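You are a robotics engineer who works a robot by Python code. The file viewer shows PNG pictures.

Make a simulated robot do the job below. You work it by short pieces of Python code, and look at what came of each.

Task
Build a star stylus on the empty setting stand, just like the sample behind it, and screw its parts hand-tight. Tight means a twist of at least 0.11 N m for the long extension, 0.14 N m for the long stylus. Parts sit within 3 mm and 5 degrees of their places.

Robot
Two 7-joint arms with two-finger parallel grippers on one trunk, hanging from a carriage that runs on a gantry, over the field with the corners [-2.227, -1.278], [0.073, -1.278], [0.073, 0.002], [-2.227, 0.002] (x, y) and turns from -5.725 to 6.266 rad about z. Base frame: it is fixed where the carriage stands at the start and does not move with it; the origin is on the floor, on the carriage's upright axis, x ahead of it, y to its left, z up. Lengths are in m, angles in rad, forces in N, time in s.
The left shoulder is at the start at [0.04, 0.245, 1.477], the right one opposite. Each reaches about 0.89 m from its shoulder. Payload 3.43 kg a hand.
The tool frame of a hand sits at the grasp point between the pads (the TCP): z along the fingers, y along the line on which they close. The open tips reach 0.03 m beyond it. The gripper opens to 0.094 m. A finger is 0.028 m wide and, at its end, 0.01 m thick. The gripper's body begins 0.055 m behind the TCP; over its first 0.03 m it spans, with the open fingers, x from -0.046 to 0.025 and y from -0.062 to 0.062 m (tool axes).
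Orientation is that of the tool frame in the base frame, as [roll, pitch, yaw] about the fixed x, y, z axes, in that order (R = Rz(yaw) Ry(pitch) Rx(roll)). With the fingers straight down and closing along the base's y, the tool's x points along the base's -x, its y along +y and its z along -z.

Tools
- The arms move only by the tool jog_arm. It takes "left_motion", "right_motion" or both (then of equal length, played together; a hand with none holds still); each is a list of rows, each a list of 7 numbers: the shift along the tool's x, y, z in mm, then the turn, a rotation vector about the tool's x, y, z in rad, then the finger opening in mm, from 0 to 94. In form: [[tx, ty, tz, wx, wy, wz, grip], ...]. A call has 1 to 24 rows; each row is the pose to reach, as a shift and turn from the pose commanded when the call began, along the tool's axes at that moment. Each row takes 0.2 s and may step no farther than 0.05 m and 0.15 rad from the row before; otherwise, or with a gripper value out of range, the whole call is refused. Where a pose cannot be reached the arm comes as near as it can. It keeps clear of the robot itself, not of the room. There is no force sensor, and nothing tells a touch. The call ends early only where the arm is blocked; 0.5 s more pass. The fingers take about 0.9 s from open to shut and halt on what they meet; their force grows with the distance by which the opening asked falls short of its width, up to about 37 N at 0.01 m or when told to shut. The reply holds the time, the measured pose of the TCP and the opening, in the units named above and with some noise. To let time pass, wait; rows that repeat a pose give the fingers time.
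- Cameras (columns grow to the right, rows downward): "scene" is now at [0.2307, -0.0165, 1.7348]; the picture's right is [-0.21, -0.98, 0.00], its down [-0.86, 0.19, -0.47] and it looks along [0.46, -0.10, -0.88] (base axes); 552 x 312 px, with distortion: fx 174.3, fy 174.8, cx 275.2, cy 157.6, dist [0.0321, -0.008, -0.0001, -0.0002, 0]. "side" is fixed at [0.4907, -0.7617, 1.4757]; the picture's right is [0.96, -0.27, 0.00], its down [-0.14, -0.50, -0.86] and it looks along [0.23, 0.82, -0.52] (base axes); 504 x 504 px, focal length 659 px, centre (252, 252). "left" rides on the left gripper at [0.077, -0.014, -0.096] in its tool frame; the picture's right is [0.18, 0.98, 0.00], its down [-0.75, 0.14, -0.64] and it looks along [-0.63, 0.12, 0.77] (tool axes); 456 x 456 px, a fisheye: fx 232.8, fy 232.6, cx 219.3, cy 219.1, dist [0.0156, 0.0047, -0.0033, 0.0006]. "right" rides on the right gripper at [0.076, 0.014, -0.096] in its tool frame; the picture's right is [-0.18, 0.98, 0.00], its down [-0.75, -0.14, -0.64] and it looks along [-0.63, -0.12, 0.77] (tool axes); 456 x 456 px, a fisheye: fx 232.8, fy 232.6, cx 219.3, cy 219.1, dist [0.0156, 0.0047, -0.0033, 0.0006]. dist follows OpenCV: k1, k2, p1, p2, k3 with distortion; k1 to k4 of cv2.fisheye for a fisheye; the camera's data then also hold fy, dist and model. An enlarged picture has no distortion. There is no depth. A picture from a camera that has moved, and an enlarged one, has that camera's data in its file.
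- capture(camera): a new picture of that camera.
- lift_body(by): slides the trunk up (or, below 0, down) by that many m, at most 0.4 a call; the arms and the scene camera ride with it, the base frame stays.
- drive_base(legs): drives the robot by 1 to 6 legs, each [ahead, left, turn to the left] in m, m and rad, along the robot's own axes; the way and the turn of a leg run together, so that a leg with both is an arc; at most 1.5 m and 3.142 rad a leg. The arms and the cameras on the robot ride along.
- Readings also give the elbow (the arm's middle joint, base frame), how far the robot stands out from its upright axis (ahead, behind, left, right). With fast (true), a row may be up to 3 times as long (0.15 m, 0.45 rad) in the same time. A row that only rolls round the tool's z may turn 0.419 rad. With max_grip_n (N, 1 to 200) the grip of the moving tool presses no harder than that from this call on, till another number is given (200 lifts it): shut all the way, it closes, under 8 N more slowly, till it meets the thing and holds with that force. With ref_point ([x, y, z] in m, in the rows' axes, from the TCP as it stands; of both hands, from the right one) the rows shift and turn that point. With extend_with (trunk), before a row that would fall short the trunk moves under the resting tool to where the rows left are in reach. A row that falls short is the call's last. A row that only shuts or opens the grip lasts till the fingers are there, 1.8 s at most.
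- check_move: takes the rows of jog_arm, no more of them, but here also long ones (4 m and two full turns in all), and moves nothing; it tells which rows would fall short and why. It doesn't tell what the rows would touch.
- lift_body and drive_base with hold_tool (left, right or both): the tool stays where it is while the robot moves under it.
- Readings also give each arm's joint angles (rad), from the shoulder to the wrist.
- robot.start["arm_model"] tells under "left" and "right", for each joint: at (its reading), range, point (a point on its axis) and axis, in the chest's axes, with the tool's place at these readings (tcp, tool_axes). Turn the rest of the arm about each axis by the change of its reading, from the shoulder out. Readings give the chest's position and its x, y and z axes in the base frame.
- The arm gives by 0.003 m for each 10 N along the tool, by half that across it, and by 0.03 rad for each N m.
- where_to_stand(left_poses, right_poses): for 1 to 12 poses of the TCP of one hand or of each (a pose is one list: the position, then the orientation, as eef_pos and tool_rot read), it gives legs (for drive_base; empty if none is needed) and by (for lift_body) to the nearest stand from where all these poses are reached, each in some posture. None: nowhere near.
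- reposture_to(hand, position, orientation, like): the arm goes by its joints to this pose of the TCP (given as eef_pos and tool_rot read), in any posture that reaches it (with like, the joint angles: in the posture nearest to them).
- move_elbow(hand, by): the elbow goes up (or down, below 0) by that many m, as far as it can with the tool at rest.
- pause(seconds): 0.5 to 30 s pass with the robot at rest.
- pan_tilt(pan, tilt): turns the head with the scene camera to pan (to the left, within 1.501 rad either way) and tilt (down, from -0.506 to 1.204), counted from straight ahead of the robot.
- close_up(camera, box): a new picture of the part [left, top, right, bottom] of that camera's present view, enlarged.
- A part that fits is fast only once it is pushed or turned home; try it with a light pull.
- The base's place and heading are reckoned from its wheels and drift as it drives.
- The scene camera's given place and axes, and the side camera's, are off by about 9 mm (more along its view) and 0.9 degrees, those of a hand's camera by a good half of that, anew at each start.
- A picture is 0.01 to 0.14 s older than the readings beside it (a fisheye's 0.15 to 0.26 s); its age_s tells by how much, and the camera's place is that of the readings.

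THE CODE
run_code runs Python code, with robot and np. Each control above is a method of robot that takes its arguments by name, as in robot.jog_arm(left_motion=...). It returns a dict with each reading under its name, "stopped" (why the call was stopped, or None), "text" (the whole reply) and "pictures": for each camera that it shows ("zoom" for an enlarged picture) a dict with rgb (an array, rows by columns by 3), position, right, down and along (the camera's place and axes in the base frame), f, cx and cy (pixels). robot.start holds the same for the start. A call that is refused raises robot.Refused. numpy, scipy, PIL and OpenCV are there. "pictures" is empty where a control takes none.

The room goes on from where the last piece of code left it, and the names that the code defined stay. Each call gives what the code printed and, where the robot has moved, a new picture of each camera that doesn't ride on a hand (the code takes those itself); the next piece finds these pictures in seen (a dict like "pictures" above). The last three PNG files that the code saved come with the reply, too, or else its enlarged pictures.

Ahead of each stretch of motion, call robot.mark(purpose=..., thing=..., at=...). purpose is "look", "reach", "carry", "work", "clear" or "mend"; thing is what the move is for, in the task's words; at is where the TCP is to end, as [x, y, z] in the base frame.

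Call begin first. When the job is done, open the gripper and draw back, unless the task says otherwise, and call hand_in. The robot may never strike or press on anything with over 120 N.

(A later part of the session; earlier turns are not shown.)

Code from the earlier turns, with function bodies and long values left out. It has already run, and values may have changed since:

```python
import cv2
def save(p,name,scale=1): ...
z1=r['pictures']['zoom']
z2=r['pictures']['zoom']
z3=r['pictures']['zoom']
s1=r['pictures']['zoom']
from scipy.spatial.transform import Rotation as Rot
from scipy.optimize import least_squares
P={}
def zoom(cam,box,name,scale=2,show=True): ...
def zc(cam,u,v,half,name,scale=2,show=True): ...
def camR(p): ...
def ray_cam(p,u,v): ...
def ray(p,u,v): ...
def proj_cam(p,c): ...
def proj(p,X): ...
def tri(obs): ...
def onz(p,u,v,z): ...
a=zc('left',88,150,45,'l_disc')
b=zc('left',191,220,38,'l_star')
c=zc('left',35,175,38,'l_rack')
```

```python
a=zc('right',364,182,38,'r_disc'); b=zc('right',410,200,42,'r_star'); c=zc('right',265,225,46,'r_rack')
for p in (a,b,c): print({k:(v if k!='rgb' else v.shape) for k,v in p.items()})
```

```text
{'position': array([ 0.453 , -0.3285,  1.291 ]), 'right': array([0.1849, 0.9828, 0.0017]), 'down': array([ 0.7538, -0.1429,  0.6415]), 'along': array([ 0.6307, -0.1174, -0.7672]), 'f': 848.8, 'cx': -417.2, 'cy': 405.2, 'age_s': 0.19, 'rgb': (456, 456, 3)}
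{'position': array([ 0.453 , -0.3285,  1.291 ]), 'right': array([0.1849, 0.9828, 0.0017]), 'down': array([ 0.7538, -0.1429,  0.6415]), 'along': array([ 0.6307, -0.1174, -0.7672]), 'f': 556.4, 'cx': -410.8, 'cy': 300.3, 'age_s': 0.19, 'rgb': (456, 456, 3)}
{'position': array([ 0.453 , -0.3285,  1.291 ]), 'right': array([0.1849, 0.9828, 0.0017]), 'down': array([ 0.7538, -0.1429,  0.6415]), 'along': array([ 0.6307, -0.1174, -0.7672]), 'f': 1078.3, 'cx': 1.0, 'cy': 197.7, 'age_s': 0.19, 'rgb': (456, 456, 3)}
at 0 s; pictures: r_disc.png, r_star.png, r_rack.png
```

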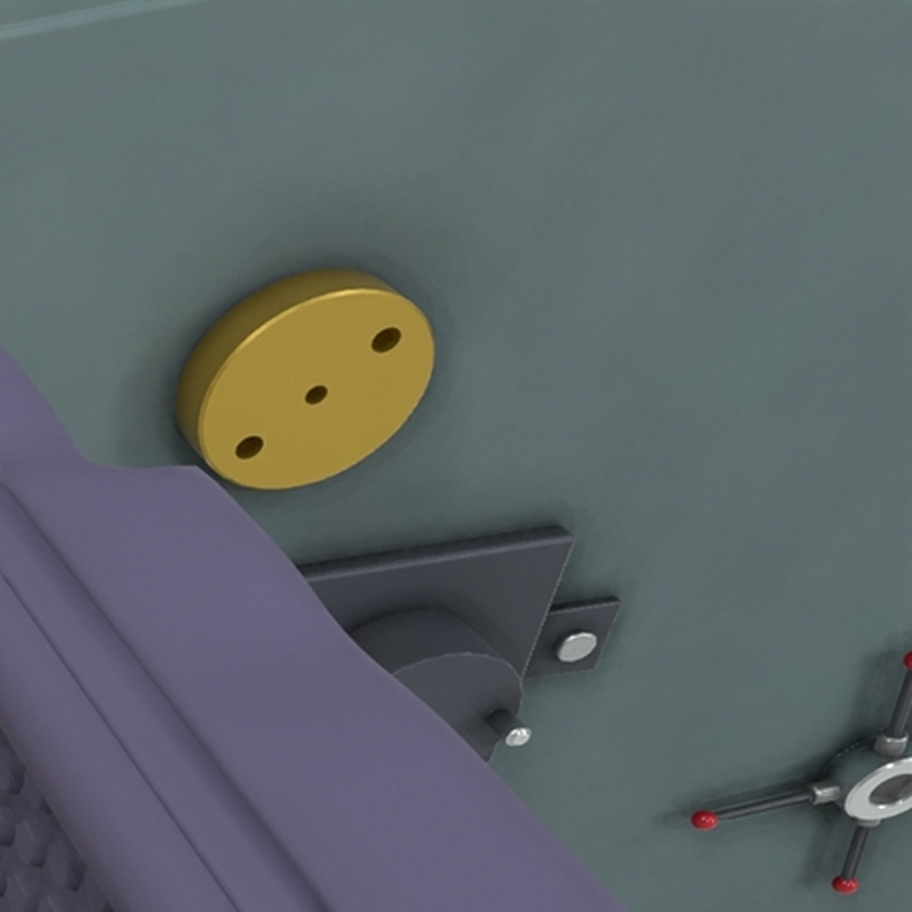

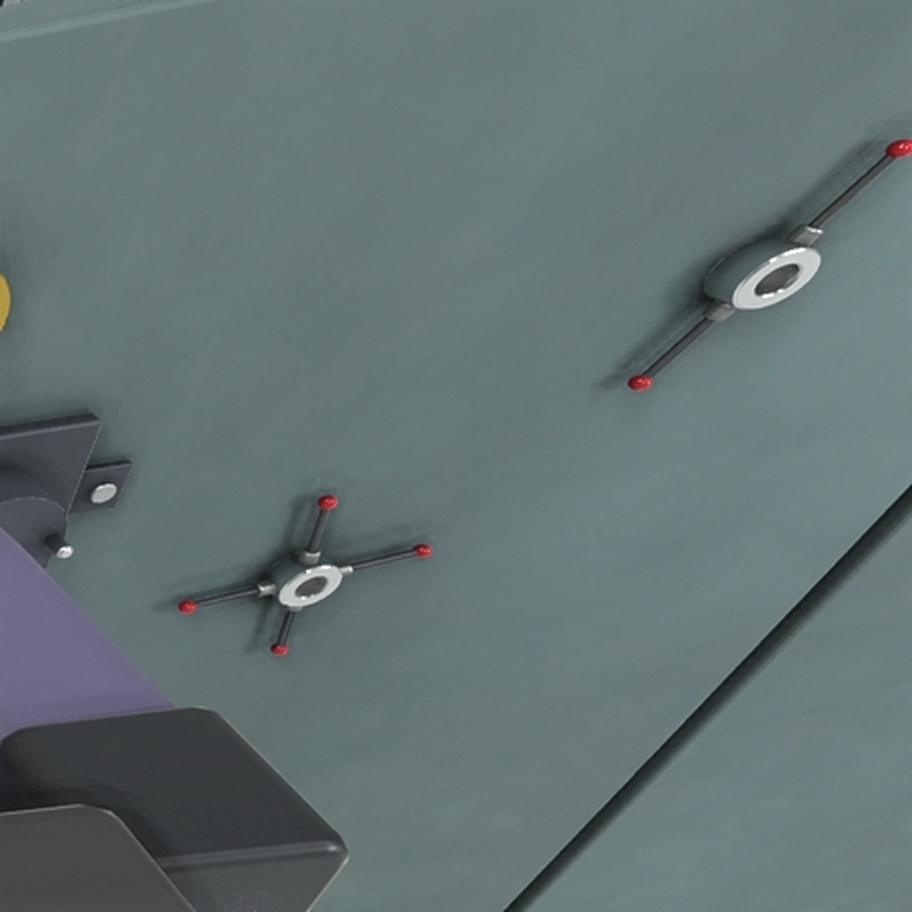

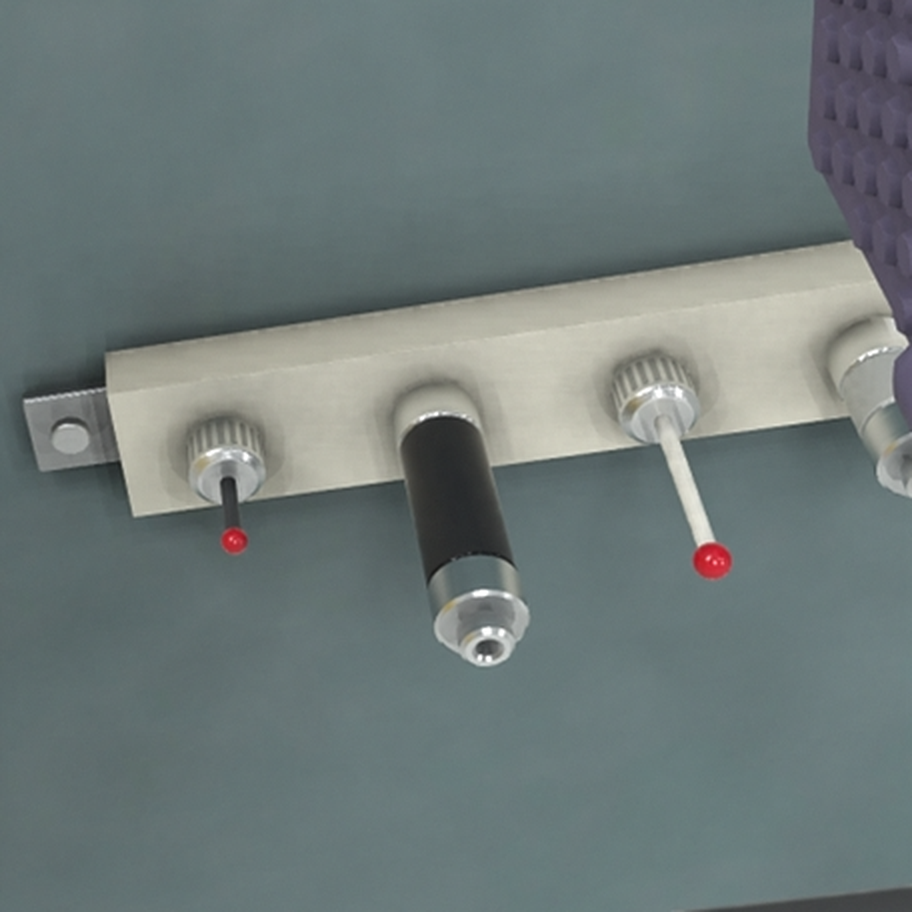

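```python
SZ={'side':(504,504),'scene':(552,312),'left':(456,456),'right':(456,456)}
def zc(cam,u,v,half,name,scale=2,show=True):
    W,H=SZ[cam]; hv=half*H/W if cam=='scene' else half
    u=min(max(u,half),W-half); v=min(max(v,hv),H-hv)
    return zoom(cam,[u-half,v-hv,u+half,v+hv],name,scale,show)
a=zc('side',472,228,42,'sd_samp_top'); b=zc('side',462,288,42,'sd_samp_bot'); c=zc('side',400,410,44,'sd_rack')
for p in (a,b,c): print({k:(v if k!='rgb' else v.shape) for k,v in p.items()})
```

```text
{'position': array([ 0.4907, -0.7617,  1.4757]), 'right': array([ 0.9627, -0.2706,  0.    ]), 'down': array([-0.14  , -0.4981, -0.8557]), 'along': array([ 0.2316,  0.8238, -0.5174]), 'f': 3951.8, 'cx': -1008.0, 'cy': 396.0, 'age_s': 0.027, 'rgb': (504, 504, 3)}
{'position': array([ 0.4907, -0.7617,  1.4757]), 'right': array([ 0.9627, -0.2706,  0.    ]), 'down': array([-0.14  , -0.4981, -0.8557]), 'along': array([ 0.2316,  0.8238, -0.5174]), 'f': 3951.8, 'cx': -1008.0, 'cy': 36.0, 'age_s': 0.027, 'rgb': (504, 504, 3)}
{'position': array([ 0.4907, -0.7617,  1.4757]), 'right': array([ 0.9627, -0.2706,  0.    ]), 'down': array([-0.14  , -0.4981, -0.8557]), 'along': array([ 0.2316,  0.8238, -0.5174]), 'f': 3772.2, 'cx': -595.6, 'cy': -652.9, 'age_s': 0.027, 'rgb': (504, 504, 3)}
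at 0 s; pictures: sd_samp_top.png, sd_samp_bot.png, sd_rack.png
```

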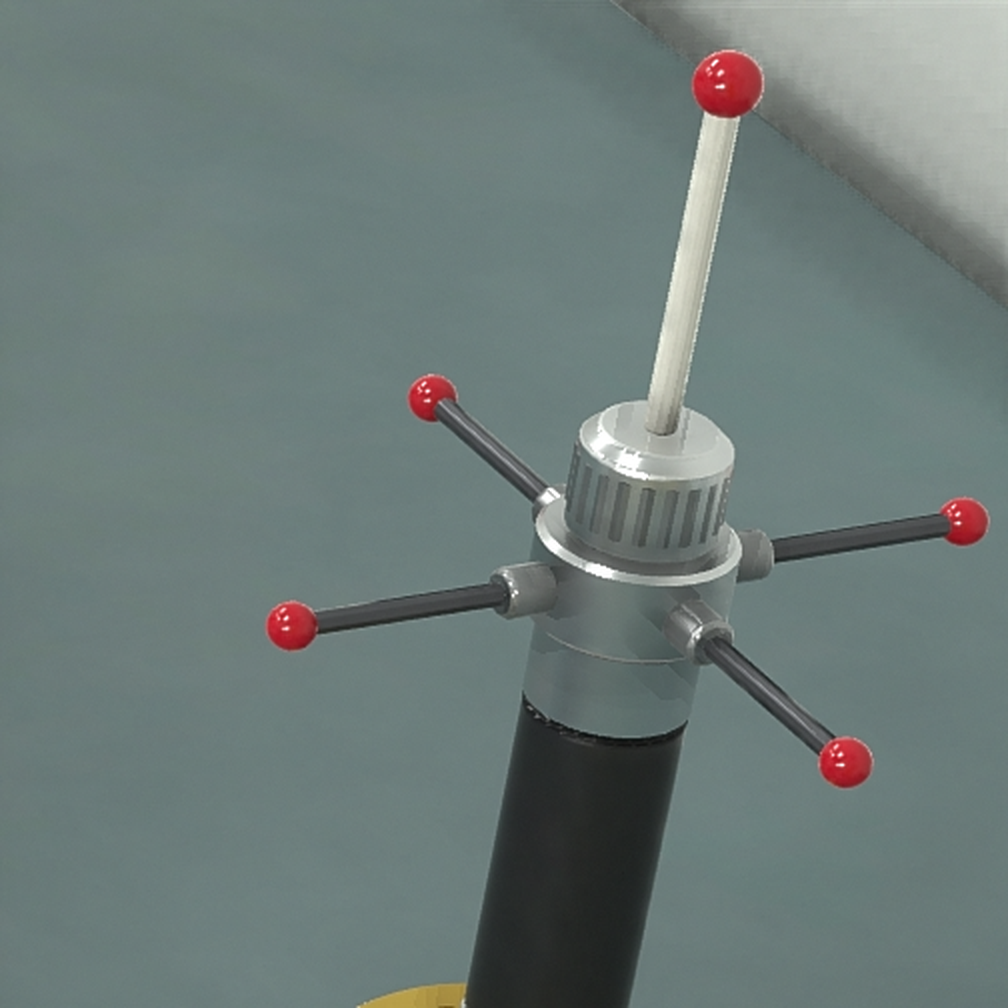

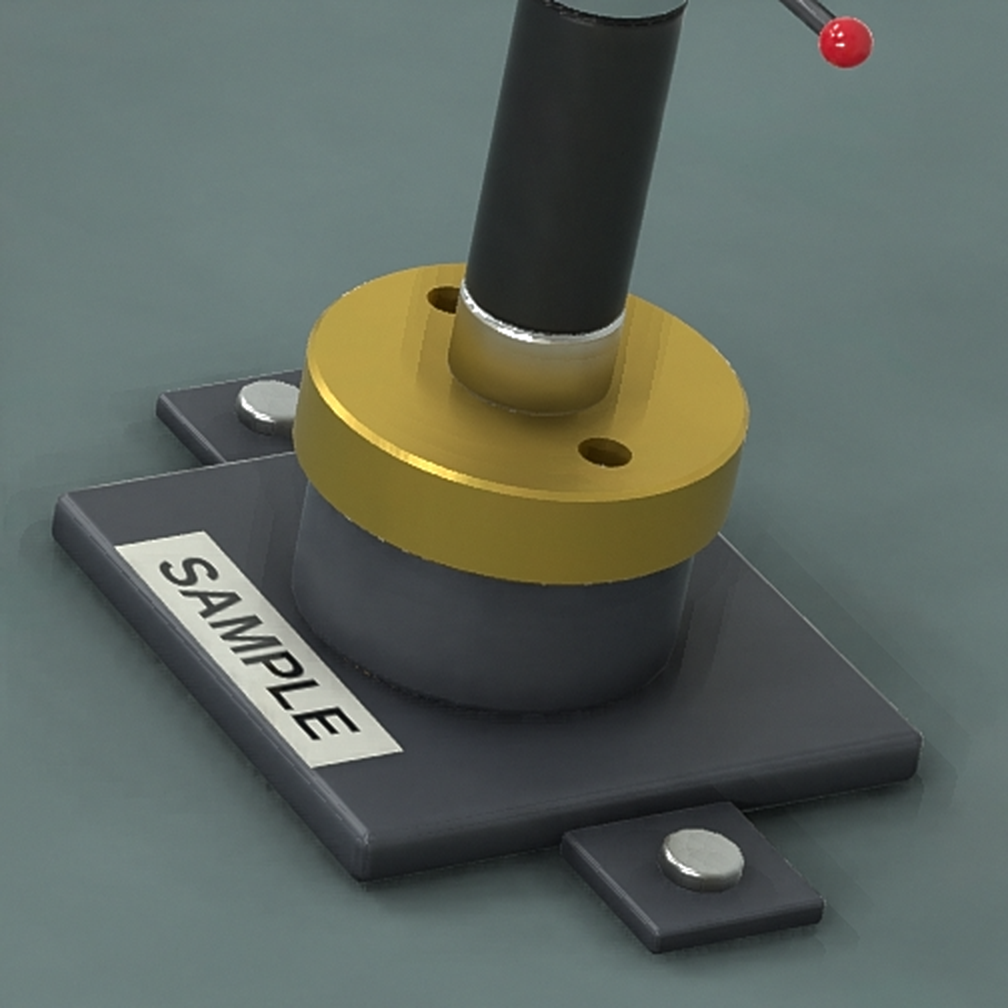

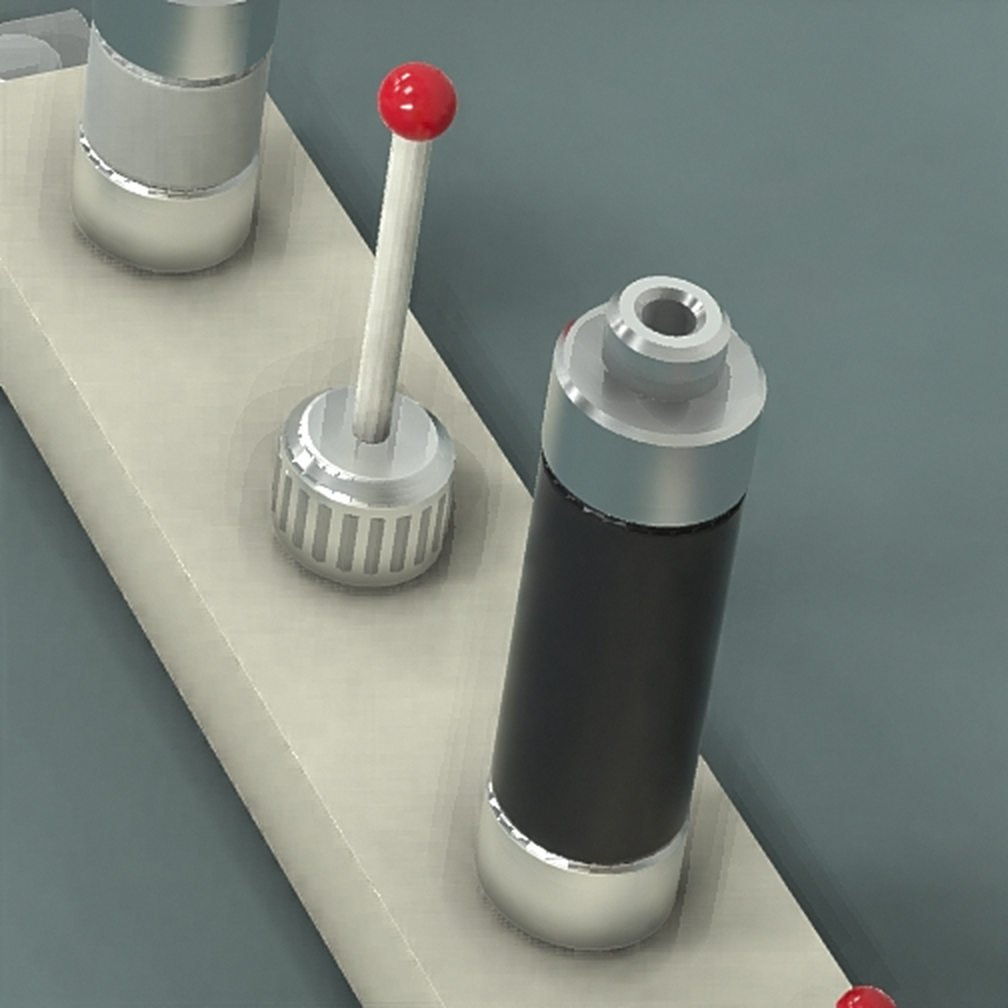

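```python
from scipy import ndimage as ndi
P.update(z1=z1,z2=z2,z3=z3,s1=s1)
def blob(p,u,v,kind,rad=14):
    im=p['rgb'].astype(float); H,W=im.shape[:2]
    x0=max(int(u-rad),0);x1=min(int(u+rad)+1,W);y0=max(int(v-rad),0);y1=min(int(v+rad)+1,H)
    s=im[y0:y1,x0:x1]
    if kind=='red':
        g=s[...,0]-0.5*(s[...,1]+s[...,2]); thr=0.5*(np.percentile(g,10)+np.percentile(g[g>0.6*g.max()],40)); m=g>thr
    elif kind=='dark':
        g=s[...,0]+s[...,1]; c=g[int(v)-y0,int(u)-x0]; thr=0.5*(np.percentile(g,80)+c); m=g<thr
    lab,n=ndi.label(m)
    best=None
    for i in range(1,n+1):
        mm=ndi.binary_fill_holes(lab==i); 
        if mm.sum()<3: continue
        cy,cx=ndi.center_of_mass(mm); d=np.hypot(cx+x0+.5-u,cy+y0+.5-v)-np.sqrt(mm.sum())*0.5
        if best is None or d<best[0]: best=(d,mm)
    mm=best[1]
    pts=np.argwhere(mm)[:,::-1].astype(np.int32); hull=cv2.convexHull(pts); m2=np.zeros(mm.shape,np.uint8); cv2.fillConvexPoly(m2,hull,1)
    cy,cx=ndi.center_of_mass(m2)
    return cx+x0+.5,cy+y0+.5,np.sqrt(m2.sum()/np.pi)
OBS=[] # (pic name, cam, point, u,v, sigma px)
CAM={}
def add(name,cam,sc,items):
    CAM[name]=cam
    for it in items:
        pt,u,v=it[:3]; u/=sc; v/=sc; sig=0.8
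        if len(it)>3:
            u2,v2,rr=blob(P[name],u,v,it[3],it[4] if len(it)>4 else 14)
            if np.hypot(u2-u,v2-v)>2.5: print('far',name,pt,u,v,u2,v2,rr)
            u,v=u2,v2; sig=0.4
        OBS.append((name,pt,u,v,sig))
add('sd_disc','side',2,[('dA',371,420,'dark',22),('dC',504,473,'dark',20),('dB',640,527,'dark',22)])
add('sd_stand','side',2,[('pL',464,209),('pR',573,378),('bR',665,781)])
add('sd_star','side',2,[('sYp',342,354,'red'),('sXp',785,430,'red'),('sXm',226,583,'red'),('sYm',687,667,'red'),('sC',512,471)])
add('sd_rack','side',2,[('sty',418,101,'red',26),('ext',668,312)])
add('z2','side',2,[('ssty',667,706,'red'),('sext',309,101)])
add('z3','side',2,[('tA',66,148,'red'),('tB',373,159,'red')])
add('sd_samp_top','side',2,[('mT',728,84,'red',24),('mYp',432,398,'red',18),('mXp',965,521,'red',18),('mXm',292,625,'red',18),('mYm',846,762,'red',18)])
add('sd_samp_bot','side',2,[('mhR',604,452,'dark',20),('mbR',704,852)])
add('sc_a','scene',2.5,[('dA',605,588,'dark',7),('dC',633,553,'dark',6),('dB',661,520,'dark',7),('pL',425,327),('pR',517,311),('bL',347,390),('bR',606,342),('sYm',173,261,'red',7),('sty',982,170,'red',8),('ssty',1221,168,'red',7),('ext',1113,121),('sext',852,214)])
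add('sc_b','scene',2.5,[('mT',636,108,'red',8),('mYp',541,261,'red',7),('mYm',771,225,'red',7),('mXm',675,327,'red',7),('mhR',720,373,'dark',5),('mbR',805,423)])
add('l_disc','left0',2,[('dA',559,316,'dark'),('dC',508,360,'dark',12),('dB',459,403,'dark'),('pR',646,805),('bR',567,724),('sext',18,769)])
add('l_star','left0',2,[('sXm',454,242,'red'),('sYm',200,461,'red'),('sYp',740,463,'red'),('sXp',487,657,'red'),('sC',469,483)])
add('r_disc','right0',2,[('dA',386,339,'dark'),('dC',316,394,'dark',10),('dB',249,447,'dark'),('pL',518,737),('bL',577,647),('sYm',705,820,'red'),('sXp',845,885,'red')])
add('r_star','right0',2,[('sXm',327,502,'red',9),('sYp',423,550,'red',9),('tA',899,148,'red',9),('tB',640,383,'red',9)])
add('r_rack','right0',2,[('ssty',234,540,'red'),('sty',712,561,'red'),('ext',487,650)])
def bundle(OBS,extra=None,verbose=True):
    cams=sorted(set(CAM[o[0]] for o in OBS)); pts=sorted(set(o[1] for o in OBS))
    X0=[]
    for pt in pts:
        ob=[(P[o[0]],o[2],o[3]) for o in OBS if o[1]==pt]
        X0.append(tri(ob)[0] if len(set(CAM[o[0]] for o in OBS if o[1]==pt))>1 else onz(*ob[0],1.0))
    def un(x): return {c:x[6*i:6*i+6] for i,c in enumerate(cams)},{p:x[6*len(cams)+3*i:6*len(cams)+3*i+3] for i,p in enumerate(pts)}
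    def res(x):
        C,X=un(x); r=[]
        for n,pt,u,v,s in OBS:
            p=P[n]; c=C[CAM[n]]; R=camR(p)
            Rc=R@Rot.from_rotvec(c[3:]).as_matrix(); o=p['position']+R@c[:3]
            r+=list((proj_cam(p,(X[pt]-o)@Rc)[0]-[u,v])/s)
        for cn,c in C.items():
            k=1 if cn in('side','scene') else .55
            r+=list(c[:3]/(np.array([.005,.005,.008])*k))+list(c[3:]/(0.009*k))
        if extra: r+=extra(X)
        return np.array(r)
    s=least_squares(res,np.r_[np.zeros(6*len(cams)),np.ravel(X0)],loss='soft_l1',x_scale=0.001)
    C,X=un(s.x); rr=res(s.x)
    if verbose:
        for i,o in enumerate(OBS):
            if np.hypot(*rr[2*i:2*i+2])>2: print('res',o[:2],rr[2*i:2*i+2])
        for c in C: print(c,C[c])
        for p in X: print(p,X[p])
    return C,X
def ex(X):
    r=[]
    for g in (['dA','dC','dB'],['pL','pR'],['bL','bR','mbR'],['sXp','sXm','sYp','sYm','tA','tB'],['mXp','mXm','mYp','mYm']):
        r+=[(X[a][2]-X[g[0]][2])/0.0001 for a in g[1:]]
    return r
C0,X0=bundle(OBS,ex)
```

```text
left0 [ 0.0004 -0.0017 -0.0034  0.008   0.0106  0.0011]
right0 [-0.0009  0.0005  0.0135  0.0017 -0.0089  0.0018]
scene [-0.0014 -0.0037 -0.0092  0.0012  0.0023  0.0006]
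side [-0.0006 -0.0012  0.0066 -0.0062 -0.0035  0.0014]
bL [0.7993 0.0015 0.8875]
bR [ 0.7997 -0.1011  0.8875]
dA [ 0.6886 -0.0784  0.8944]
dB [ 0.7125 -0.1047  0.8944]
dC [ 0.7005 -0.0915  0.8944]
ext [ 0.7997 -0.2963  0.9725]
mT [ 1.0164 -0.0492  1.0648]
mXm [ 0.971  -0.0494  0.9997]
mXp [ 1.0619 -0.0492  0.9997]
mYm [ 1.0164 -0.0948  0.9997]
mYp [ 1.0162 -0.0036  0.9997]
mbR [ 1.0168 -0.1006  0.8875]
mhR [ 1.0167 -0.0668  0.9243]
pL [ 0.7994 -0.0319  0.921 ]
pR [ 0.7995 -0.067   0.921 ]
sC [0.8676 0.1054 0.8923]
sXm [0.8228 0.0973 0.8868]
sXp [0.9123 0.1134 0.8869]
sYm [0.8753 0.0605 0.8869]
sYp [0.8593 0.1501 0.8869]
sext [ 0.7996 -0.1977  0.943 ]
ssty [ 0.7999 -0.3455  0.9301]
sty [ 0.7998 -0.2468  0.9558]
tA [0.6973 0.2222 0.8869]
tB [0.7826 0.1917 0.8869]
at 0 s; pictures: none, as the robot has not moved
```

```python
AM=robot.start['arm_model']
def fk(hand,q,full=False):
    m=AM[hand]; R=np.eye(3); t=np.zeros(3); pts=[]; axs=[]
    for i in range(7):
        a=np.array(m['axis'][i],float); a/=np.linalg.norm(a); p=np.array(m['point'][i])
        pts.append(R@p+t); axs.append(R@a)
        Ri=Rot.from_rotvec(a*(q[i]-m['at'][i])).as_matrix()
        t=R@(p-Ri@p)+t; R=R@Ri
    tcp=R@np.array(m['tcp'])+t; Rt=R@np.array(m['tool_axes']).T
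    return (tcp,Rt,np.array(pts),np.array(axs)) if full else (tcp,Rt)
def Rz(a): return Rot.from_euler('z',a).as_matrix()
RD=np.diag([-1.,1,-1])
def Rdown(psi): return Rz(psi)@RD   # psi=0: start orientation
def ik(hand,pos,R,base,q0,free7=False):
    # base=(x,y,heading,chest z)
    Rb=Rz(base[2]); pc=Rb.T@(np.array(pos)-[base[0],base[1],base[3]]); Rc=Rb.T@R
    rg=np.array(AM[hand]['range']); mid=rg.mean(1); hw=(rg[:,1]-rg[:,0])/2
    def res(q):
        p,Rt=fk(hand,q)
        e=(Rt[:,2]-Rc[:,2]) if free7 else Rot.from_matrix(Rc.T@Rt).as_rotvec()
        return np.r_[(p-pc)*1000,e*300,0.5*((q-mid)/hw)[:6]**3,1e-3*q[6]]
    s=least_squares(res,np.clip(q0,rg[:,0]+1e-3,rg[:,1]-1e-3),bounds=(rg[:,0],rg[:,1]),max_nfev=60)
    return s.x,np.linalg.norm(res(s.x)[:6])
print('table edge',onz(P['sc_a'],800/2.5,780/2.5,0.881),onz(P['sc_a'],1370/2.5,661/2.5,0.881))
targets={'disc':(0.7,-0.0915,0.912),'standlo':(0.8,-0.05,0.94),'standhi':(0.8,-0.05,1.07),'ext':(0.8,-0.296,0.96),'star':(0.868,0.105,0.912),'starhi':(0.868,0.105,1.03),'sty':(0.8,-0.247,0.93)}
q0=np.array([1.0,0.5,-0.8,1.2,-0.7,-1.0,0])
for th in (0.5,0.7,0.9):
  for cz in (1.40,1.33,1.26):
    print('th',th,'cz',cz)
    for k,t in targets.items():
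        q,e=ik('right',t,Rdown(0),(0.07,0.0,th,cz),q0)
        el=Rz(th)@fk('right',q,True)[2][3]+[0.07,0,cz]
        print('   %8s'%k,np.round(q,2),'e %.1f'%e,np.round(el,2))
```

```text
table edge [ 0.5994 -0.1306  0.881 ] [ 0.6013 -0.3448  0.881 ]
th 0.5 cz 1.4
       disc [ 0.31  0.06  0.4   1.39 -0.48 -1.71  0.58] e 0.0 [ 0.35 -0.16  1.09]
    standlo [ 0.75  0.27  0.19  0.72 -0.87 -1.48  1.04] e 0.0 [ 0.48 -0.16  1.18]
    standhi [ 0.71  0.14  0.28  1.2  -0.23 -1.93  0.41] e 0.0 [ 0.46 -0.13  1.17]
        ext [ 0.59  0.48  0.66  0.86 -0.94 -1.61  0.65] e 0.0 [ 0.47 -0.26  1.17]
       star [ 1.07  0.05  0.03  0.18 -0.   -1.15  0.44] e 60.0 [ 0.51 -0.06  1.27]
     starhi [ 1.23  0.06  0.02  0.18 -0.   -1.36  0.44] e 27.0 [ 0.52 -0.06  1.32]
        sty [ 0.58  0.45  0.51  0.81 -0.91 -1.51  0.74] e 0.0 [ 0.46 -0.25  1.17]
th 0.5 cz 1.33
       disc [ 0.32  0.04  0.36  1.57 -0.23 -1.89  0.36] e 0.0 [ 0.35 -0.15  1.02]
    standlo [ 0.69  0.15  0.32  1.07 -0.46 -1.78  0.61] e 0.0 [ 0.46 -0.14  1.09]
    standhi [ 0.78  0.18  0.18  1.24 -0.   -2.01  0.25] e 17.5 [ 0.48 -0.13  1.12]
        ext [ 0.6   0.36  0.74  1.15 -0.58 -1.87  0.26] e 0.0 [ 0.46 -0.23  1.09]
       star [ 1.16  0.06  0.02  0.18  0.   -1.28  0.44] e 38.5 [ 0.52 -0.06  1.22]
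     starhi [ 1.32  0.06  0.02  0.18  0.   -1.48  0.44] e 15.0 [ 0.53 -0.05  1.28]
        sty [ 0.57  0.32  0.65  1.13 -0.57 -1.8   0.35] e 0.0 [ 0.45 -0.21  1.08]
th 0.5 cz 1.26
       disc [ 0.35  0.1   0.26  1.68 -0.   -2.01  0.22] e 15.8 [ 0.37 -0.16  0.95]
    standlo [ 0.71  0.16  0.21  1.22 -0.05 -1.95  0.28] e 0.0 [ 0.46 -0.13  1.03]
    standhi [ 0.92  0.2   0.15  1.14 -0.   -2.01  0.25] e 53.1 [ 0.51 -0.12  1.08]
        ext [ 0.99  0.57  0.83  0.56 -1.47 -2.01  1.06] e 29.5 [ 0.53 -0.26  1.13]
       star [ 1.26  0.06  0.02  0.18  0.   -1.4   0.44] e 22.6 [ 0.52 -0.06  1.19]
     starhi [ 1.42  0.06  0.01  0.18  0.   -1.59  0.44] e 8.8 [ 0.53 -0.05  1.24]
        sty [ 0.6   0.32  0.58  1.29 -0.25 -1.96  0.09] e 0.0 [ 0.46 -0.21  1.01]
th 0.7 cz 1.4
       disc [ 0.18  0.05  0.65  1.57 -0.39 -1.75  0.43] e 0.0 [ 0.35 -0.14  1.07]
    standlo [ 0.49  0.25  0.56  1.13 -0.61 -1.69  0.7 ] e 0.0 [ 0.46 -0.13  1.13]
    standhi [ 0.52  0.26  0.42  1.43 -0.   -2.01  0.21] e 1.2 [ 0.47 -0.12  1.13]
        ext [ 0.44  0.61  1.02  0.86 -1.36 -1.66  0.94] e 0.0 [ 0.49 -0.25  1.17]
       star [ 1.04  0.25  0.14  0.18 -0.   -1.19  0.41] e 22.5 [ 0.54 -0.04  1.26]
     starhi [ 1.03  0.29  0.16  0.5  -0.39 -1.55  0.76] e 0.0 [ 0.55 -0.05  1.26]
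        sty [ 0.41  0.61  0.78  0.83 -1.34 -1.47  1.1 ] e 0.0 [ 0.49 -0.24  1.17]
th 0.7 cz 1.33
       disc [ 0.19  0.07  0.58  1.73 -0.13 -1.93  0.24] e 0.0 [ 0.35 -0.14  1.  ]
    standlo [ 0.5   0.21  0.53  1.33 -0.28 -1.87  0.4 ] e 0.0 [ 0.45 -0.11  1.06]
    standhi [ 0.59  0.29  0.4   1.44 -0.   -2.01  0.21] e 43.5 [ 0.49 -0.12  1.08]
        ext [ 0.41  0.42  0.99  1.33 -0.4  -1.92  0.04] e 0.0 [ 0.47 -0.2   1.06]
       star [ 1.13  0.26  0.12  0.19 -0.   -1.33  0.41] e 0.2 [ 0.55 -0.03  1.22]
     starhi [ 1.1   0.3   0.25  0.54 -0.73 -1.7   1.04] e 0.0 [ 0.56 -0.05  1.21]
        sty [ 0.45  0.35  0.99  1.28 -0.67 -1.88  0.33] e 0.0 [ 0.46 -0.18  1.06]
th 0.7 cz 1.26
       disc [ 0.2   0.12  0.53  1.84 -0.   -2.01  0.16] e 27.2 [ 0.37 -0.15  0.94]
    standlo [ 0.53  0.27  0.42  1.43 -0.   -2.01  0.21] e 7.4 [ 0.47 -0.12  1.  ]
    standhi [ 0.69  0.33  0.37  1.41 -0.   -2.01  0.21] e 82.6 [ 0.51 -0.11  1.04]
        ext [ 0.4   0.49  0.84  1.42 -0.   -2.01 -0.24] e 17.3 [ 0.48 -0.22  1.  ]
       star [ 1.06  0.31  0.17  0.49 -0.56 -1.58  0.91] e 0.0 [ 0.55 -0.05  1.13]
     starhi [ 1.17  0.27  0.35  0.62 -0.78 -1.89  1.07] e 0.0 [ 0.56 -0.04  1.16]
        sty [ 0.4   0.42  0.77  1.45 -0.   -2.01 -0.15] e 3.7 [ 0.46 -0.19  0.99]
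th 0.9 cz 1.4
       disc [ 0.13  0.01  1.    1.67 -0.52 -1.78  0.42] e 0.0 [ 0.35 -0.09  1.07]
    standlo [ 0.33  0.25  0.85  1.33 -0.49 -1.75  0.5 ] e 0.0 [ 0.45 -0.09  1.1 ]
    standhi [ 0.35  0.32  0.7   1.57 -0.   -2.01  0.14] e 17.0 [ 0.47 -0.1   1.11]
        ext [ 0.22  0.46  1.34  1.24 -0.59 -1.77  0.12] e 0.0 [ 0.47 -0.18  1.12]
       star [ 0.77  0.42  0.34  0.52 -0.24 -1.37  0.6 ] e 0.0 [ 0.55 -0.03  1.2 ]
     starhi [ 0.79  0.41  0.53  0.83 -0.76 -1.74  1.01] e 0.0 [ 0.55 -0.03  1.2 ]
        sty [ 0.24  0.5   1.31  1.08 -1.15 -1.69  0.71] e 0.0 [ 0.48 -0.18  1.13]
th 0.9 cz 1.33
       disc [ 0.06  0.09  0.8   1.85  0.05 -1.95  0.05] e 0.0 [ 0.35 -0.12  1.  ]
    standlo [ 0.35  0.26  0.8   1.5  -0.23 -1.93  0.29] e 0.0 [ 0.45 -0.09  1.04]
    standhi [ 0.4   0.35  0.69  1.62 -0.   -2.01  0.14] e 60.5 [ 0.48 -0.09  1.05]
        ext [ 0.25  0.47  1.28  1.42 -0.31 -1.94 -0.12] e 0.0 [ 0.48 -0.17  1.05]
       star [ 0.79  0.48  0.39  0.65 -0.79 -1.54  1.08] e 0.0 [ 0.56 -0.04  1.14]
     starhi [ 0.78  0.37  0.45  1.07 -0.21 -1.92  0.53] e 0.0 [ 0.54 -0.02  1.13]
        sty [ 0.27  0.39  1.22  1.42 -0.4  -1.9   0.03] e 0.0 [ 0.47 -0.15  1.04]
th 0.9 cz 1.26
       disc [ 0.09  0.09  0.82  1.96 -0.   -2.01  0.07] e 33.2 [ 0.36 -0.12  0.93]
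    standlo [ 0.36  0.32  0.7   1.58 -0.   -2.01  0.14] e 23.4 [ 0.47 -0.1   0.97]
    standhi [ 0.47  0.4   0.66  1.63 -0.   -2.01  0.14] e 101.5 [ 0.5  -0.09  1.  ]
        ext [ 0.56  0.96  1.41  0.57 -1.47 -2.01  0.9 ] e 69.5 [ 0.58 -0.23  1.12]
       star [ 0.75  0.37  0.5   0.97 -0.42 -1.81  0.7 ] e 0.0 [ 0.54 -0.02  1.05]
     starhi [ 0.87  0.42  0.33  1.09 -0.   -2.01  0.37] e 12.5 [ 0.56 -0.02  1.08]
        sty [ 0.23  0.45  1.09  1.53 -0.   -2.01 -0.24] e 12.8 [ 0.47 -0.17  0.98]
at 0 s; pictures: none, as the robot has not moved
```

```python
rs=[robot.capture(camera='right') for _ in range(8)]
print(rs[0].keys()); print(rs[0]['text'][:1500])
for r in rs: print(r.get('right_eef_pos'),r.get('right_tool_rot'),r['pictures']['right']['position'],r['pictures']['right']['along'])
def corr(p,c):
    R=camR(p); q=dict(p); Rc=R@Rot.from_rotvec(c[3:]).as_matrix()
    q['position']=p['position']+R@c[:3]; q['right'],q['down'],q['along']=Rc.T; return q
def zat(p,u,v,xy):
    o,d=ray(p,u,v); t=np.dot(np.array(xy)-o[:2],d[:2])/np.dot(d[:2],d[:2]); return (o+t*d)[2]
for th in (0.9,1.0,1.1):
  for cz in (1.44,1.40):
    print('th',th,'cz',cz)
    for k,t in targets.items():
        q,e=ik('right',t,Rdown(0),(0.07,0.0,th,cz),q0)
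        el=Rz(th)@fk('right',q,True)[2][3]+[0.07,0,cz]
        print('   %8s'%k,np.round(q,2),'e %.1f'%e,np.round(el,2))
```

```text
dict_keys(['stopped', 'text', 'taken', 'pictures'])
taken
None None [ 0.453  -0.3285  1.291 ] [ 0.6307 -0.1174 -0.7672]
None None [ 0.453  -0.3285  1.291 ] [ 0.6307 -0.1174 -0.7672]
None None [ 0.453  -0.3285  1.291 ] [ 0.6307 -0.1174 -0.7672]
None None [ 0.453  -0.3285  1.291 ] [ 0.6307 -0.1174 -0.7672]
None None [ 0.453  -0.3285  1.291 ] [ 0.6307 -0.1174 -0.7672]
None None [ 0.453  -0.3285  1.291 ] [ 0.6307 -0.1174 -0.7672]
None None [ 0.453  -0.3285  1.291 ] [ 0.6307 -0.1174 -0.7672]
None None [ 0.453  -0.3285  1.291 ] [ 0.6307 -0.1174 -0.7672]
th 0.9 cz 1.44
       disc [ 0.08  0.04  0.95  1.57 -0.51 -1.66  0.45] e 0.0 [ 0.35 -0.11  1.1 ]
    standlo [ 0.34  0.41  0.82  1.04 -1.14 -1.56  1.15] e 0.0 [ 0.49 -0.12  1.16]
    standhi [ 0.33  0.3   0.71  1.53 -0.   -1.97  0.14] e 0.0 [ 0.46 -0.1   1.15]
        ext [ 0.05  0.76  1.11  0.8  -1.4  -1.3   1.07] e 0.0 [ 0.5  -0.26  1.21]
       star [ 0.91  0.43  0.31  0.18 -0.   -1.15  0.37] e 5.2 [ 0.57 -0.01  1.28]
     starhi [ 0.79  0.46  0.42  0.69 -0.79 -1.57  1.07] e 0.0 [ 0.56 -0.04  1.25]
        sty [ 0.07  0.69  0.98  0.85 -1.29 -1.26  1.08] e 0.0 [ 0.49 -0.24  1.2 ]
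th 0.9 cz 1.4
       disc [ 0.13  0.01  1.    1.67 -0.52 -1.78  0.42] e 0.0 [ 0.35 -0.09  1.07]
    standlo [ 0.33  0.25  0.85  1.33 -0.49 -1.75  0.5 ] e 0.0 [ 0.45 -0.09  1.1 ]
    standhi [ 0.35  0.32  0.7   1.57 -0.   -2.01  0.14] e 17.0 [ 0.47 -0.1   1.11]
        ext [ 0.22  0.46  1.34  1.24 -0.59 -1.77  0.12] e 0.0 [ 0.47 -0.18  1.12]
       star [ 0.77  0.42  0.34  0.52 -0.24 -1.37  0.6 ] e 0.0 [ 0.55 -0.03  1.2 ]
     starhi [ 0.79  0.41  0.53  0.83 -0.76 -1.74  1.01] e 0.0 [ 0.55 -0.03  1.2 ]
        sty [ 0.24  0.5   1.31  1.08 -1.15 -1.69  0.71] e 0.0 [ 0.48 -0.18  1.13]
th 1.0 cz 1.44
       disc [ 0.05  0.02  1.1   1.61 -0.47 -1.66  0.36] e 0.0 [ 0.34 -0.09  1.1 ]
    standlo [ 0.27  0.39  1.03  1.12 -1.15 -1.62  1.08] e 0.0 [ 0.48 -0.1   1.15]
    standhi [ 0.25  0.32  0.84  1.59  0.05 -1.99  0.07] e 0.0 [ 0.46 -0.09  1.14]
        ext [-0.11  0.76  1.29  0.81 -1.43 -1.27  1.06] e 0.0 [ 0.5  -0.25  1.22]
       star [ 0.68  0.48  0.46  0.49 -0.19 -1.3   0.53] e 0.0 [ 0.55 -0.02  1.23]
     starhi [ 0.65  0.47  0.64  0.87 -0.76 -1.68  0.99] e 0.0 [ 0.55 -0.02  1.22]
        sty [-0.05  0.67  1.19  0.87 -1.31 -1.28  1.04] e 0.0 [ 0.5  -0.23  1.19]
th 1.0 cz 1.4
       disc [ 0.12 -0.01  1.17  1.71 -0.55 -1.78  0.37] e 0.0 [ 0.35 -0.07  1.06]
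    standlo [ 0.27  0.26  1.01  1.39 -0.49 -1.77  0.45] e 0.0 [ 0.45 -0.07  1.09]
    standhi [ 0.27  0.33  0.86  1.63 -0.   -2.01  0.1 ] e 22.2 [ 0.47 -0.08  1.1 ]
        ext [ 0.14  0.47  1.49  1.27 -0.55 -1.78  0.04] e 0.0 [ 0.48 -0.16  1.12]
       star [ 0.65  0.54  0.44  0.6  -0.63 -1.38  0.94] e 0.0 [ 0.56 -0.04  1.19]
     starhi [ 0.64  0.41  0.64  1.05 -0.43 -1.81  0.68] e 0.0 [ 0.53 -0.01  1.17]
        sty [ 0.17  0.47  1.47  1.17 -0.96 -1.72  0.48] e 0.0 [ 0.48 -0.15  1.12]
th 1.1 cz 1.44
       disc [ 0.04 -0.    1.26  1.64 -0.45 -1.66  0.28] e 0.0 [ 0.34 -0.07  1.1 ]
    standlo [ 0.2   0.31  1.19  1.28 -0.79 -1.67  0.69] e 0.0 [ 0.46 -0.07  1.13]
    standhi [ 0.18  0.33  1.    1.63  0.04 -2.01  0.03] e 0.0 [ 0.46 -0.07  1.14]
        ext [-0.19  0.71  1.54  0.83 -1.39 -1.36  0.94] e 0.0 [ 0.51 -0.23  1.21]
       star [ 0.53  0.58  0.57  0.59 -0.52 -1.31  0.83] e 0.0 [ 0.56 -0.02  1.22]
     starhi [ 0.51  0.45  0.79  1.06 -0.49 -1.75  0.71] e 0.0 [ 0.53 -0.01  1.19]
        sty [-0.19  0.67  1.34  0.87 -1.34 -1.23  1.05] e 0.0 [ 0.5  -0.22  1.2 ]
th 1.1 cz 1.4
       disc [ 0.08 -0.01  1.28  1.75 -0.4  -1.78  0.21] e 0.0 [ 0.35 -0.06  1.06]
    standlo [ 0.23  0.26  1.18  1.43 -0.55 -1.79  0.44] e 0.0 [ 0.45 -0.05  1.09]
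    standhi [ 0.2   0.34  1.01  1.68 -0.   -2.01  0.05] e 25.9 [ 0.47 -0.07  1.1 ]
        ext [ 0.07  0.49  1.65  1.26 -0.55 -1.77 -0.01] e 0.0 [ 0.48 -0.15  1.12]
       star [ 0.51  0.59  0.62  0.7  -0.78 -1.41  1.05] e 0.0 [ 0.56 -0.03  1.18]
     starhi [ 0.53  0.44  0.77  1.17 -0.32 -1.85  0.55] e 0.0 [0.53 0.   1.15]
        sty [ 0.09  0.45  1.61  1.22 -0.81 -1.72  0.3 ] e 0.0 [ 0.48 -0.13  1.11]
at 0 s; pictures: none, as the robot has not moved
```

```python
def pose(p,psi): return [float(x) for x in p]+[float(x) for x in Rot.from_matrix(Rdown(psi)).as_euler('xyz')]
r=robot.where_to_stand(right_poses=[pose(t,0) for t in targets.values()])
print(r)
```

```text
{'stopped': None, 'text': 'legs: [[0.0732, 0.0, 0.0], [0.0, 0.0, 1.047]]\nby: -0.3', 'legs': [[0.0732, 0.0, 0.0], [0.0, 0.0, 1.047]], 'by': -0.3, 'pictures': {}}
at 0 s; pictures: scene, side
```

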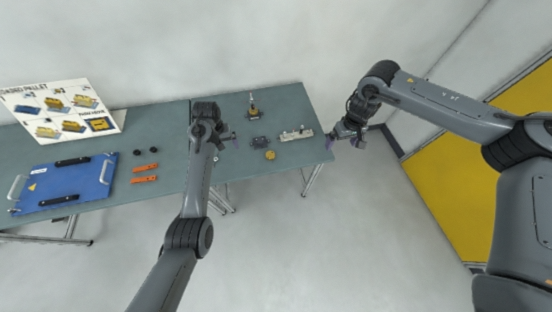

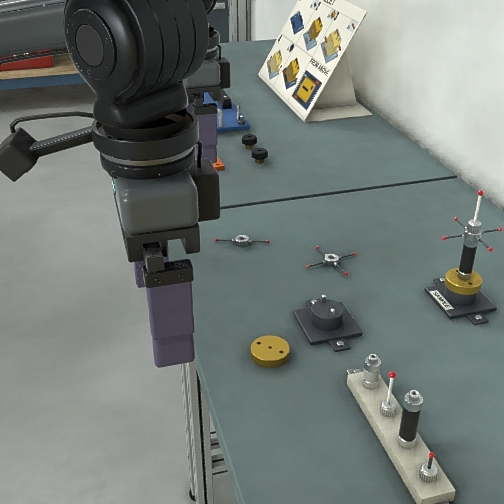

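```python
qu=np.array([1.7,1.3,-2.3,1.3,-0.8,0.9,0])
for cz in (1.476,1.38,1.30,1.24,1.176):
    print('cz',cz)
    for k,t in targets.items():
        q,e=ik('right',t,Rdown(0),(0.07,0.0,1.047,cz),qu,free7=True)
        q,e=ik('right',t,Rdown(0),(0.07,0.0,1.047,cz),q)
        f=fk('right',q,True); el=Rz(1.047)@f[2][3]+[0.07,0,cz]
        print('   %8s'%k,np.round(q,2),'e %.1f'%e,np.round(el,2),'j5z %.2f'%f[3][4][2])
```

```text
cz 1.476
       disc [-0.44  1.27 -0.24  1.47 -0.86 -0.2   2.4 ] e 0.0 [ 0.57 -0.26  1.37] j5z -0.20
    standlo [ 0.65  0.84 -2.57  0.03  0.51  1.05 -2.63] e 78.8 [ 0.57 -0.1   1.27] j5z 0.81
    standhi [ 1.93  1.29 -2.57  1.69 -1.09 -0.15 -3.  ] e 146.2 [ 0.64 -0.15  1.49] j5z 0.03
        ext [-0.72  1.2   0.29  0.87 -1.04  0.07  1.75] e 0.0 [ 0.55 -0.29  1.37] j5z 0.07
       star [ 1.    0.61 -2.46  0.18 -0.44  0.85  3.  ] e 7.3 [0.57 0.02 1.3 ] j5z 0.76
     starhi [ 1.03  0.69 -2.57  0.03 -0.13  1.18 -3.  ] e 67.9 [0.59 0.   1.31] j5z 0.88
        sty [-0.44  1.37 -0.42  0.98 -0.72  0.27  2.15] e 0.0 [ 0.58 -0.26  1.39] j5z 0.26
cz 1.38
       disc [ 0.75  1.68 -1.54  1.75 -0.77 -0.05  2.67] e 0.0 [ 0.6  -0.26  1.38] j5z -0.05
    standlo [ 0.02  1.41 -0.37  1.32 -1.19 -0.07  2.39] e 0.0 [ 0.61 -0.23  1.32] j5z -0.07
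    standhi [-0.71  2.46 -0.76  1.69  0.11  0.52 -3.  ] e 0.0 [ 0.59 -0.05  1.56] j5z 0.50
        ext [-1.15  2.05 -1.    1.28  0.69  0.42 -3.  ] e 14.4 [ 0.64 -0.13  1.42] j5z 0.40
       star [ 1.01  0.67 -2.57  0.03 -0.14  1.14 -3.  ] e 57.2 [0.58 0.   1.21] j5z 0.87
     starhi [ 1.92  0.98 -2.57  1.32 -0.93  0.21 -3.  ] e 122.7 [ 0.64 -0.05  1.42] j5z 0.34
        sty [ 0.06  1.76 -1.22  1.34 -0.44  0.4   2.51] e 0.0 [ 0.6  -0.25  1.42] j5z 0.39
cz 1.3
       disc [ 1.03  1.82 -1.57  1.89 -1.02 -0.04  2.67] e 0.0 [ 0.57 -0.3   1.33] j5z -0.04
    standlo [-0.84  2.39 -0.66  1.63  0.11  0.46 -3.  ] e 0.0 [ 0.61 -0.05  1.44] j5z 0.44
    standhi [ 2.4   1.38 -2.57  1.81 -1.47 -0.09 -3.  ] e 162.8 [ 0.63 -0.19  1.34] j5z 0.10
        ext [ 1.15  1.97 -1.69  1.34 -1.1   0.27  2.04] e 0.0 [ 0.54 -0.33  1.34] j5z 0.27
       star [ 1.3   1.   -1.54  0.68 -1.33  0.06  2.3 ] e 0.0 [ 0.64 -0.05  1.25] j5z 0.06
     starhi [ 1.88  1.06 -2.22  0.94 -1.36  0.34  2.49] e 0.0 [ 0.64 -0.07  1.34] j5z 0.33
        sty [-1.05  2.23 -1.1   1.46  0.7   0.39 -3.  ] e 0.0 [ 0.63 -0.09  1.38] j5z 0.38
cz 1.24
       disc [ 0.82  1.92 -1.27  1.98 -1.09  0.06  2.72] e 0.0 [ 0.56 -0.3   1.31] j5z 0.06
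    standlo [ 0.42  1.7  -0.67  1.54 -1.32  0.13  2.53] e 0.0 [ 0.6  -0.25  1.27] j5z 0.13
    standhi [ 2.47  1.31 -2.57  1.78 -1.47  0.   -3.  ] e 182.2 [ 0.63 -0.18  1.3 ] j5z 0.17
        ext [ 0.65  2.08 -1.39  1.45 -0.94  0.48  2.18] e 0.0 [ 0.53 -0.31  1.35] j5z 0.46
       star [ 1.99  1.   -2.57  1.37 -0.99  0.19 -3.  ] e 125.7 [ 0.64 -0.06  1.3 ] j5z 0.33
     starhi [ 2.07  1.01 -2.37  0.95 -1.43  0.42  2.47] e 0.0 [ 0.63 -0.07  1.32] j5z 0.41
        sty [ 0.79  1.99 -1.4   1.48 -1.03  0.34  2.23] e 0.0 [ 0.54 -0.31  1.32] j5z 0.33
cz 1.176
       disc [ 0.49  2.11 -0.96  2.05 -1.01  0.24  2.8 ] e 0.0 [ 0.54 -0.29  1.32] j5z 0.24
    standlo [ 2.39  1.38 -2.57  1.82 -1.47 -0.1  -3.  ] e 161.1 [ 0.63 -0.19  1.22] j5z 0.09
    standhi [ 2.57  1.25 -2.57  1.74 -1.47  0.1  -3.  ] e 206.1 [ 0.62 -0.17  1.27] j5z 0.26
        ext [ 0.47  2.21 -1.26  1.49 -0.91  0.61  2.22] e 0.0 [ 0.52 -0.3   1.34] j5z 0.57
       star [ 1.9   1.05 -2.23  0.95 -1.36  0.35  2.49] e 0.0 [ 0.64 -0.07  1.22] j5z 0.34
     starhi [ 2.25  0.93 -2.57  0.93 -1.47  0.55  2.45] e 3.3 [ 0.62 -0.06  1.29] j5z 0.53
        sty [ 0.5   2.13 -1.2   1.55 -0.96  0.5   2.3 ] e 0.0 [ 0.53 -0.3   1.32] j5z 0.48
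at 0 s; pictures: none, as the robot has not moved
```

```python
def jac(hand,q):
    p,R,pts,axs=fk(hand,q,True)
    return np.array([np.r_[np.cross(axs[i],p-pts[i]),0.3*axs[i]] for i in range(7)]).T
def ik6(hand,pos,base,q0,j6):
    Rb=Rz(base[2]); pc=Rb.T@(np.array(pos)-[base[0],base[1],base[3]])
    rg=np.array(AM[hand]['range'])[:5]
    def res(x):
        p,Rt=fk(hand,np.r_[x,j6,0]); return np.r_[(p-pc)*1000,Rt[:2,2]*300,(Rt[2,2]+1)*100]
    s=least_squares(res,np.clip(q0[:5],rg[:,0]+1e-3,rg[:,1]-1e-3),bounds=(rg[:,0],rg[:,1]),max_nfev=80)
    q=np.r_[s.x,j6,0]; Rt=Rb@fk(hand,q)[1]; q[6]=np.arctan2(-Rt[1,0],-Rt[0,0])
    return q,np.linalg.norm(res(s.x))
for cz in (1.476,1.42,1.36):
  print('cz',cz)
  for k in ('standlo','standhi','star','ext'):
    q=np.array([0,0.8,0.4,1.2,-1.1,-1,0])
    for j6 in (-1.5,-1.1,-0.7,-0.3,0.1):
        q,e=ik6('right',targets[k],(0.07,0,1.047,cz),q,j6)
        if e<1:
            f=fk('right',q,True); el=Rz(1.047)@f[2][3]+[0.07,0,cz]
            print('   %8s'%k,np.round(q,2),np.round(el,2),'sv %.3f'%np.linalg.svd(jac('right',q))[1][-1])
        else: print('   %8s'%k,j6,'no %.0f'%e)
```

```text
cz 1.476
    standlo [ 0.17  0.39  1.01  1.11 -0.89 -1.5   0.88] [ 0.47 -0.11  1.18] sv 0.103
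    standlo [ 0.09  0.67  0.64  0.93 -1.32 -1.1   1.54] [ 0.52 -0.16  1.23] sv 0.087
    standlo [ 0.04  0.88  0.24  0.93 -1.3  -0.7   1.81] [ 0.55 -0.19  1.27] sv 0.076
    standlo [ 0.1   1.1  -0.28  1.   -1.17 -0.3   2.08] [ 0.58 -0.2   1.32] sv 0.064
    standlo [ 0.72  1.31 -1.44  1.12 -0.85  0.1   2.45] [ 0.62 -0.18  1.39] sv 0.089
    standhi -1.5 no 69
    standhi -1.1 no 77
    standhi -0.7 no 55
    standhi -0.3 no 1
    standhi [-0.86  1.62  0.34  1.43 -1.06  0.1   2.53] [ 0.62 -0.22  1.47] sv 0.052
       star -1.5 no 53
       star -1.1 no 2
       star -0.7 no 23
       star -0.3 no 32
       star 0.1 no 32
        ext [-0.02  0.54  1.5   0.98 -0.77 -1.5   0.3 ] [ 0.48 -0.19  1.2 ] sv 0.099
        ext [-0.23  0.76  1.24  0.74 -1.25 -1.1   0.96] [ 0.5  -0.25  1.25] sv 0.075
        ext [-0.38  0.89  0.92  0.71 -1.29 -0.7   1.22] [ 0.52 -0.28  1.29] sv 0.063
        ext [-0.54  1.03  0.59  0.77 -1.22 -0.3   1.47] [ 0.53 -0.29  1.33] sv 0.051
        ext [-0.74  1.21  0.26  0.89 -1.01  0.1   1.79] [ 0.55 -0.29  1.37] sv 0.040
cz 1.42
    standlo -1.5 no 15
    standlo -1.1 no 23
    standlo -0.7 no 6
    standlo [-0.03  1.19 -0.11  1.17 -1.29 -0.3   2.19] [ 0.59 -0.22  1.29] sv 0.061
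    standlo [ 1.01  1.43 -1.67  1.29 -0.92  0.1   2.51] [ 0.62 -0.2   1.38] sv 0.106
    standhi -1.5 no 97
    standhi -1.1 no 96
    standhi -0.7 no 97
    standhi -0.3 no 99
    standhi 0.1 no 100
       star -1.5 no 13
       star [ 0.74  0.69  0.18  0.34 -0.86 -1.1   1.22] [ 0.59 -0.03  1.25] sv 0.036
       star -0.7 no 7
       star -0.3 no 14
       star 0.1 no 13
        ext -1.5 no 3
        ext -1.1 no 11
        ext -0.7 no 3
        ext [-0.74  1.05  0.81  0.95 -1.34 -0.3   1.59] [ 0.52 -0.31  1.3 ] sv 0.069
        ext [-1.15  1.23  0.68  1.07 -1.07  0.1   1.87] [ 0.55 -0.32  1.36] sv 0.063
cz 1.36
    standlo -1.5 no 59
    standlo -1.1 no 67
    standlo -0.7 no 46
    standlo [-0.14  1.24  0.1   1.29 -1.44 -0.3   2.28] [ 0.59 -0.24  1.25] sv 0.052
    standlo 0.1 no 1
    standhi -1.5 no 108
    standhi -1.1 no 114
    standhi -0.7 no 121
    standhi -0.3 no 126
    standhi 0.1 no 127
       star [ 0.61  0.58  0.59  0.71 -0.94 -1.5   1.19] [ 0.57 -0.03  1.15] sv 0.065
       star [ 0.78  0.76  0.09  0.44 -1.23 -1.1   1.59] [ 0.6  -0.04  1.21] sv 0.046
       star [ 0.95  0.82 -0.45  0.3  -1.28 -0.7   1.76] [ 0.62 -0.02  1.24] sv 0.027
       star [ 1.1   0.8  -0.97  0.22 -1.3  -0.3   1.9 ] [0.62 0.   1.26] sv 0.010
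       star [ 1.17  0.85 -1.49  0.41 -1.24  0.1   2.18] [ 0.62 -0.01  1.27] sv 0.021
        ext -1.5 no 42
        ext -1.1 no 48
        ext -0.7 no 45
        ext -0.3 no 2
        ext 0.1 no 23
at 0 s; pictures: none, as the robot has not moved
```

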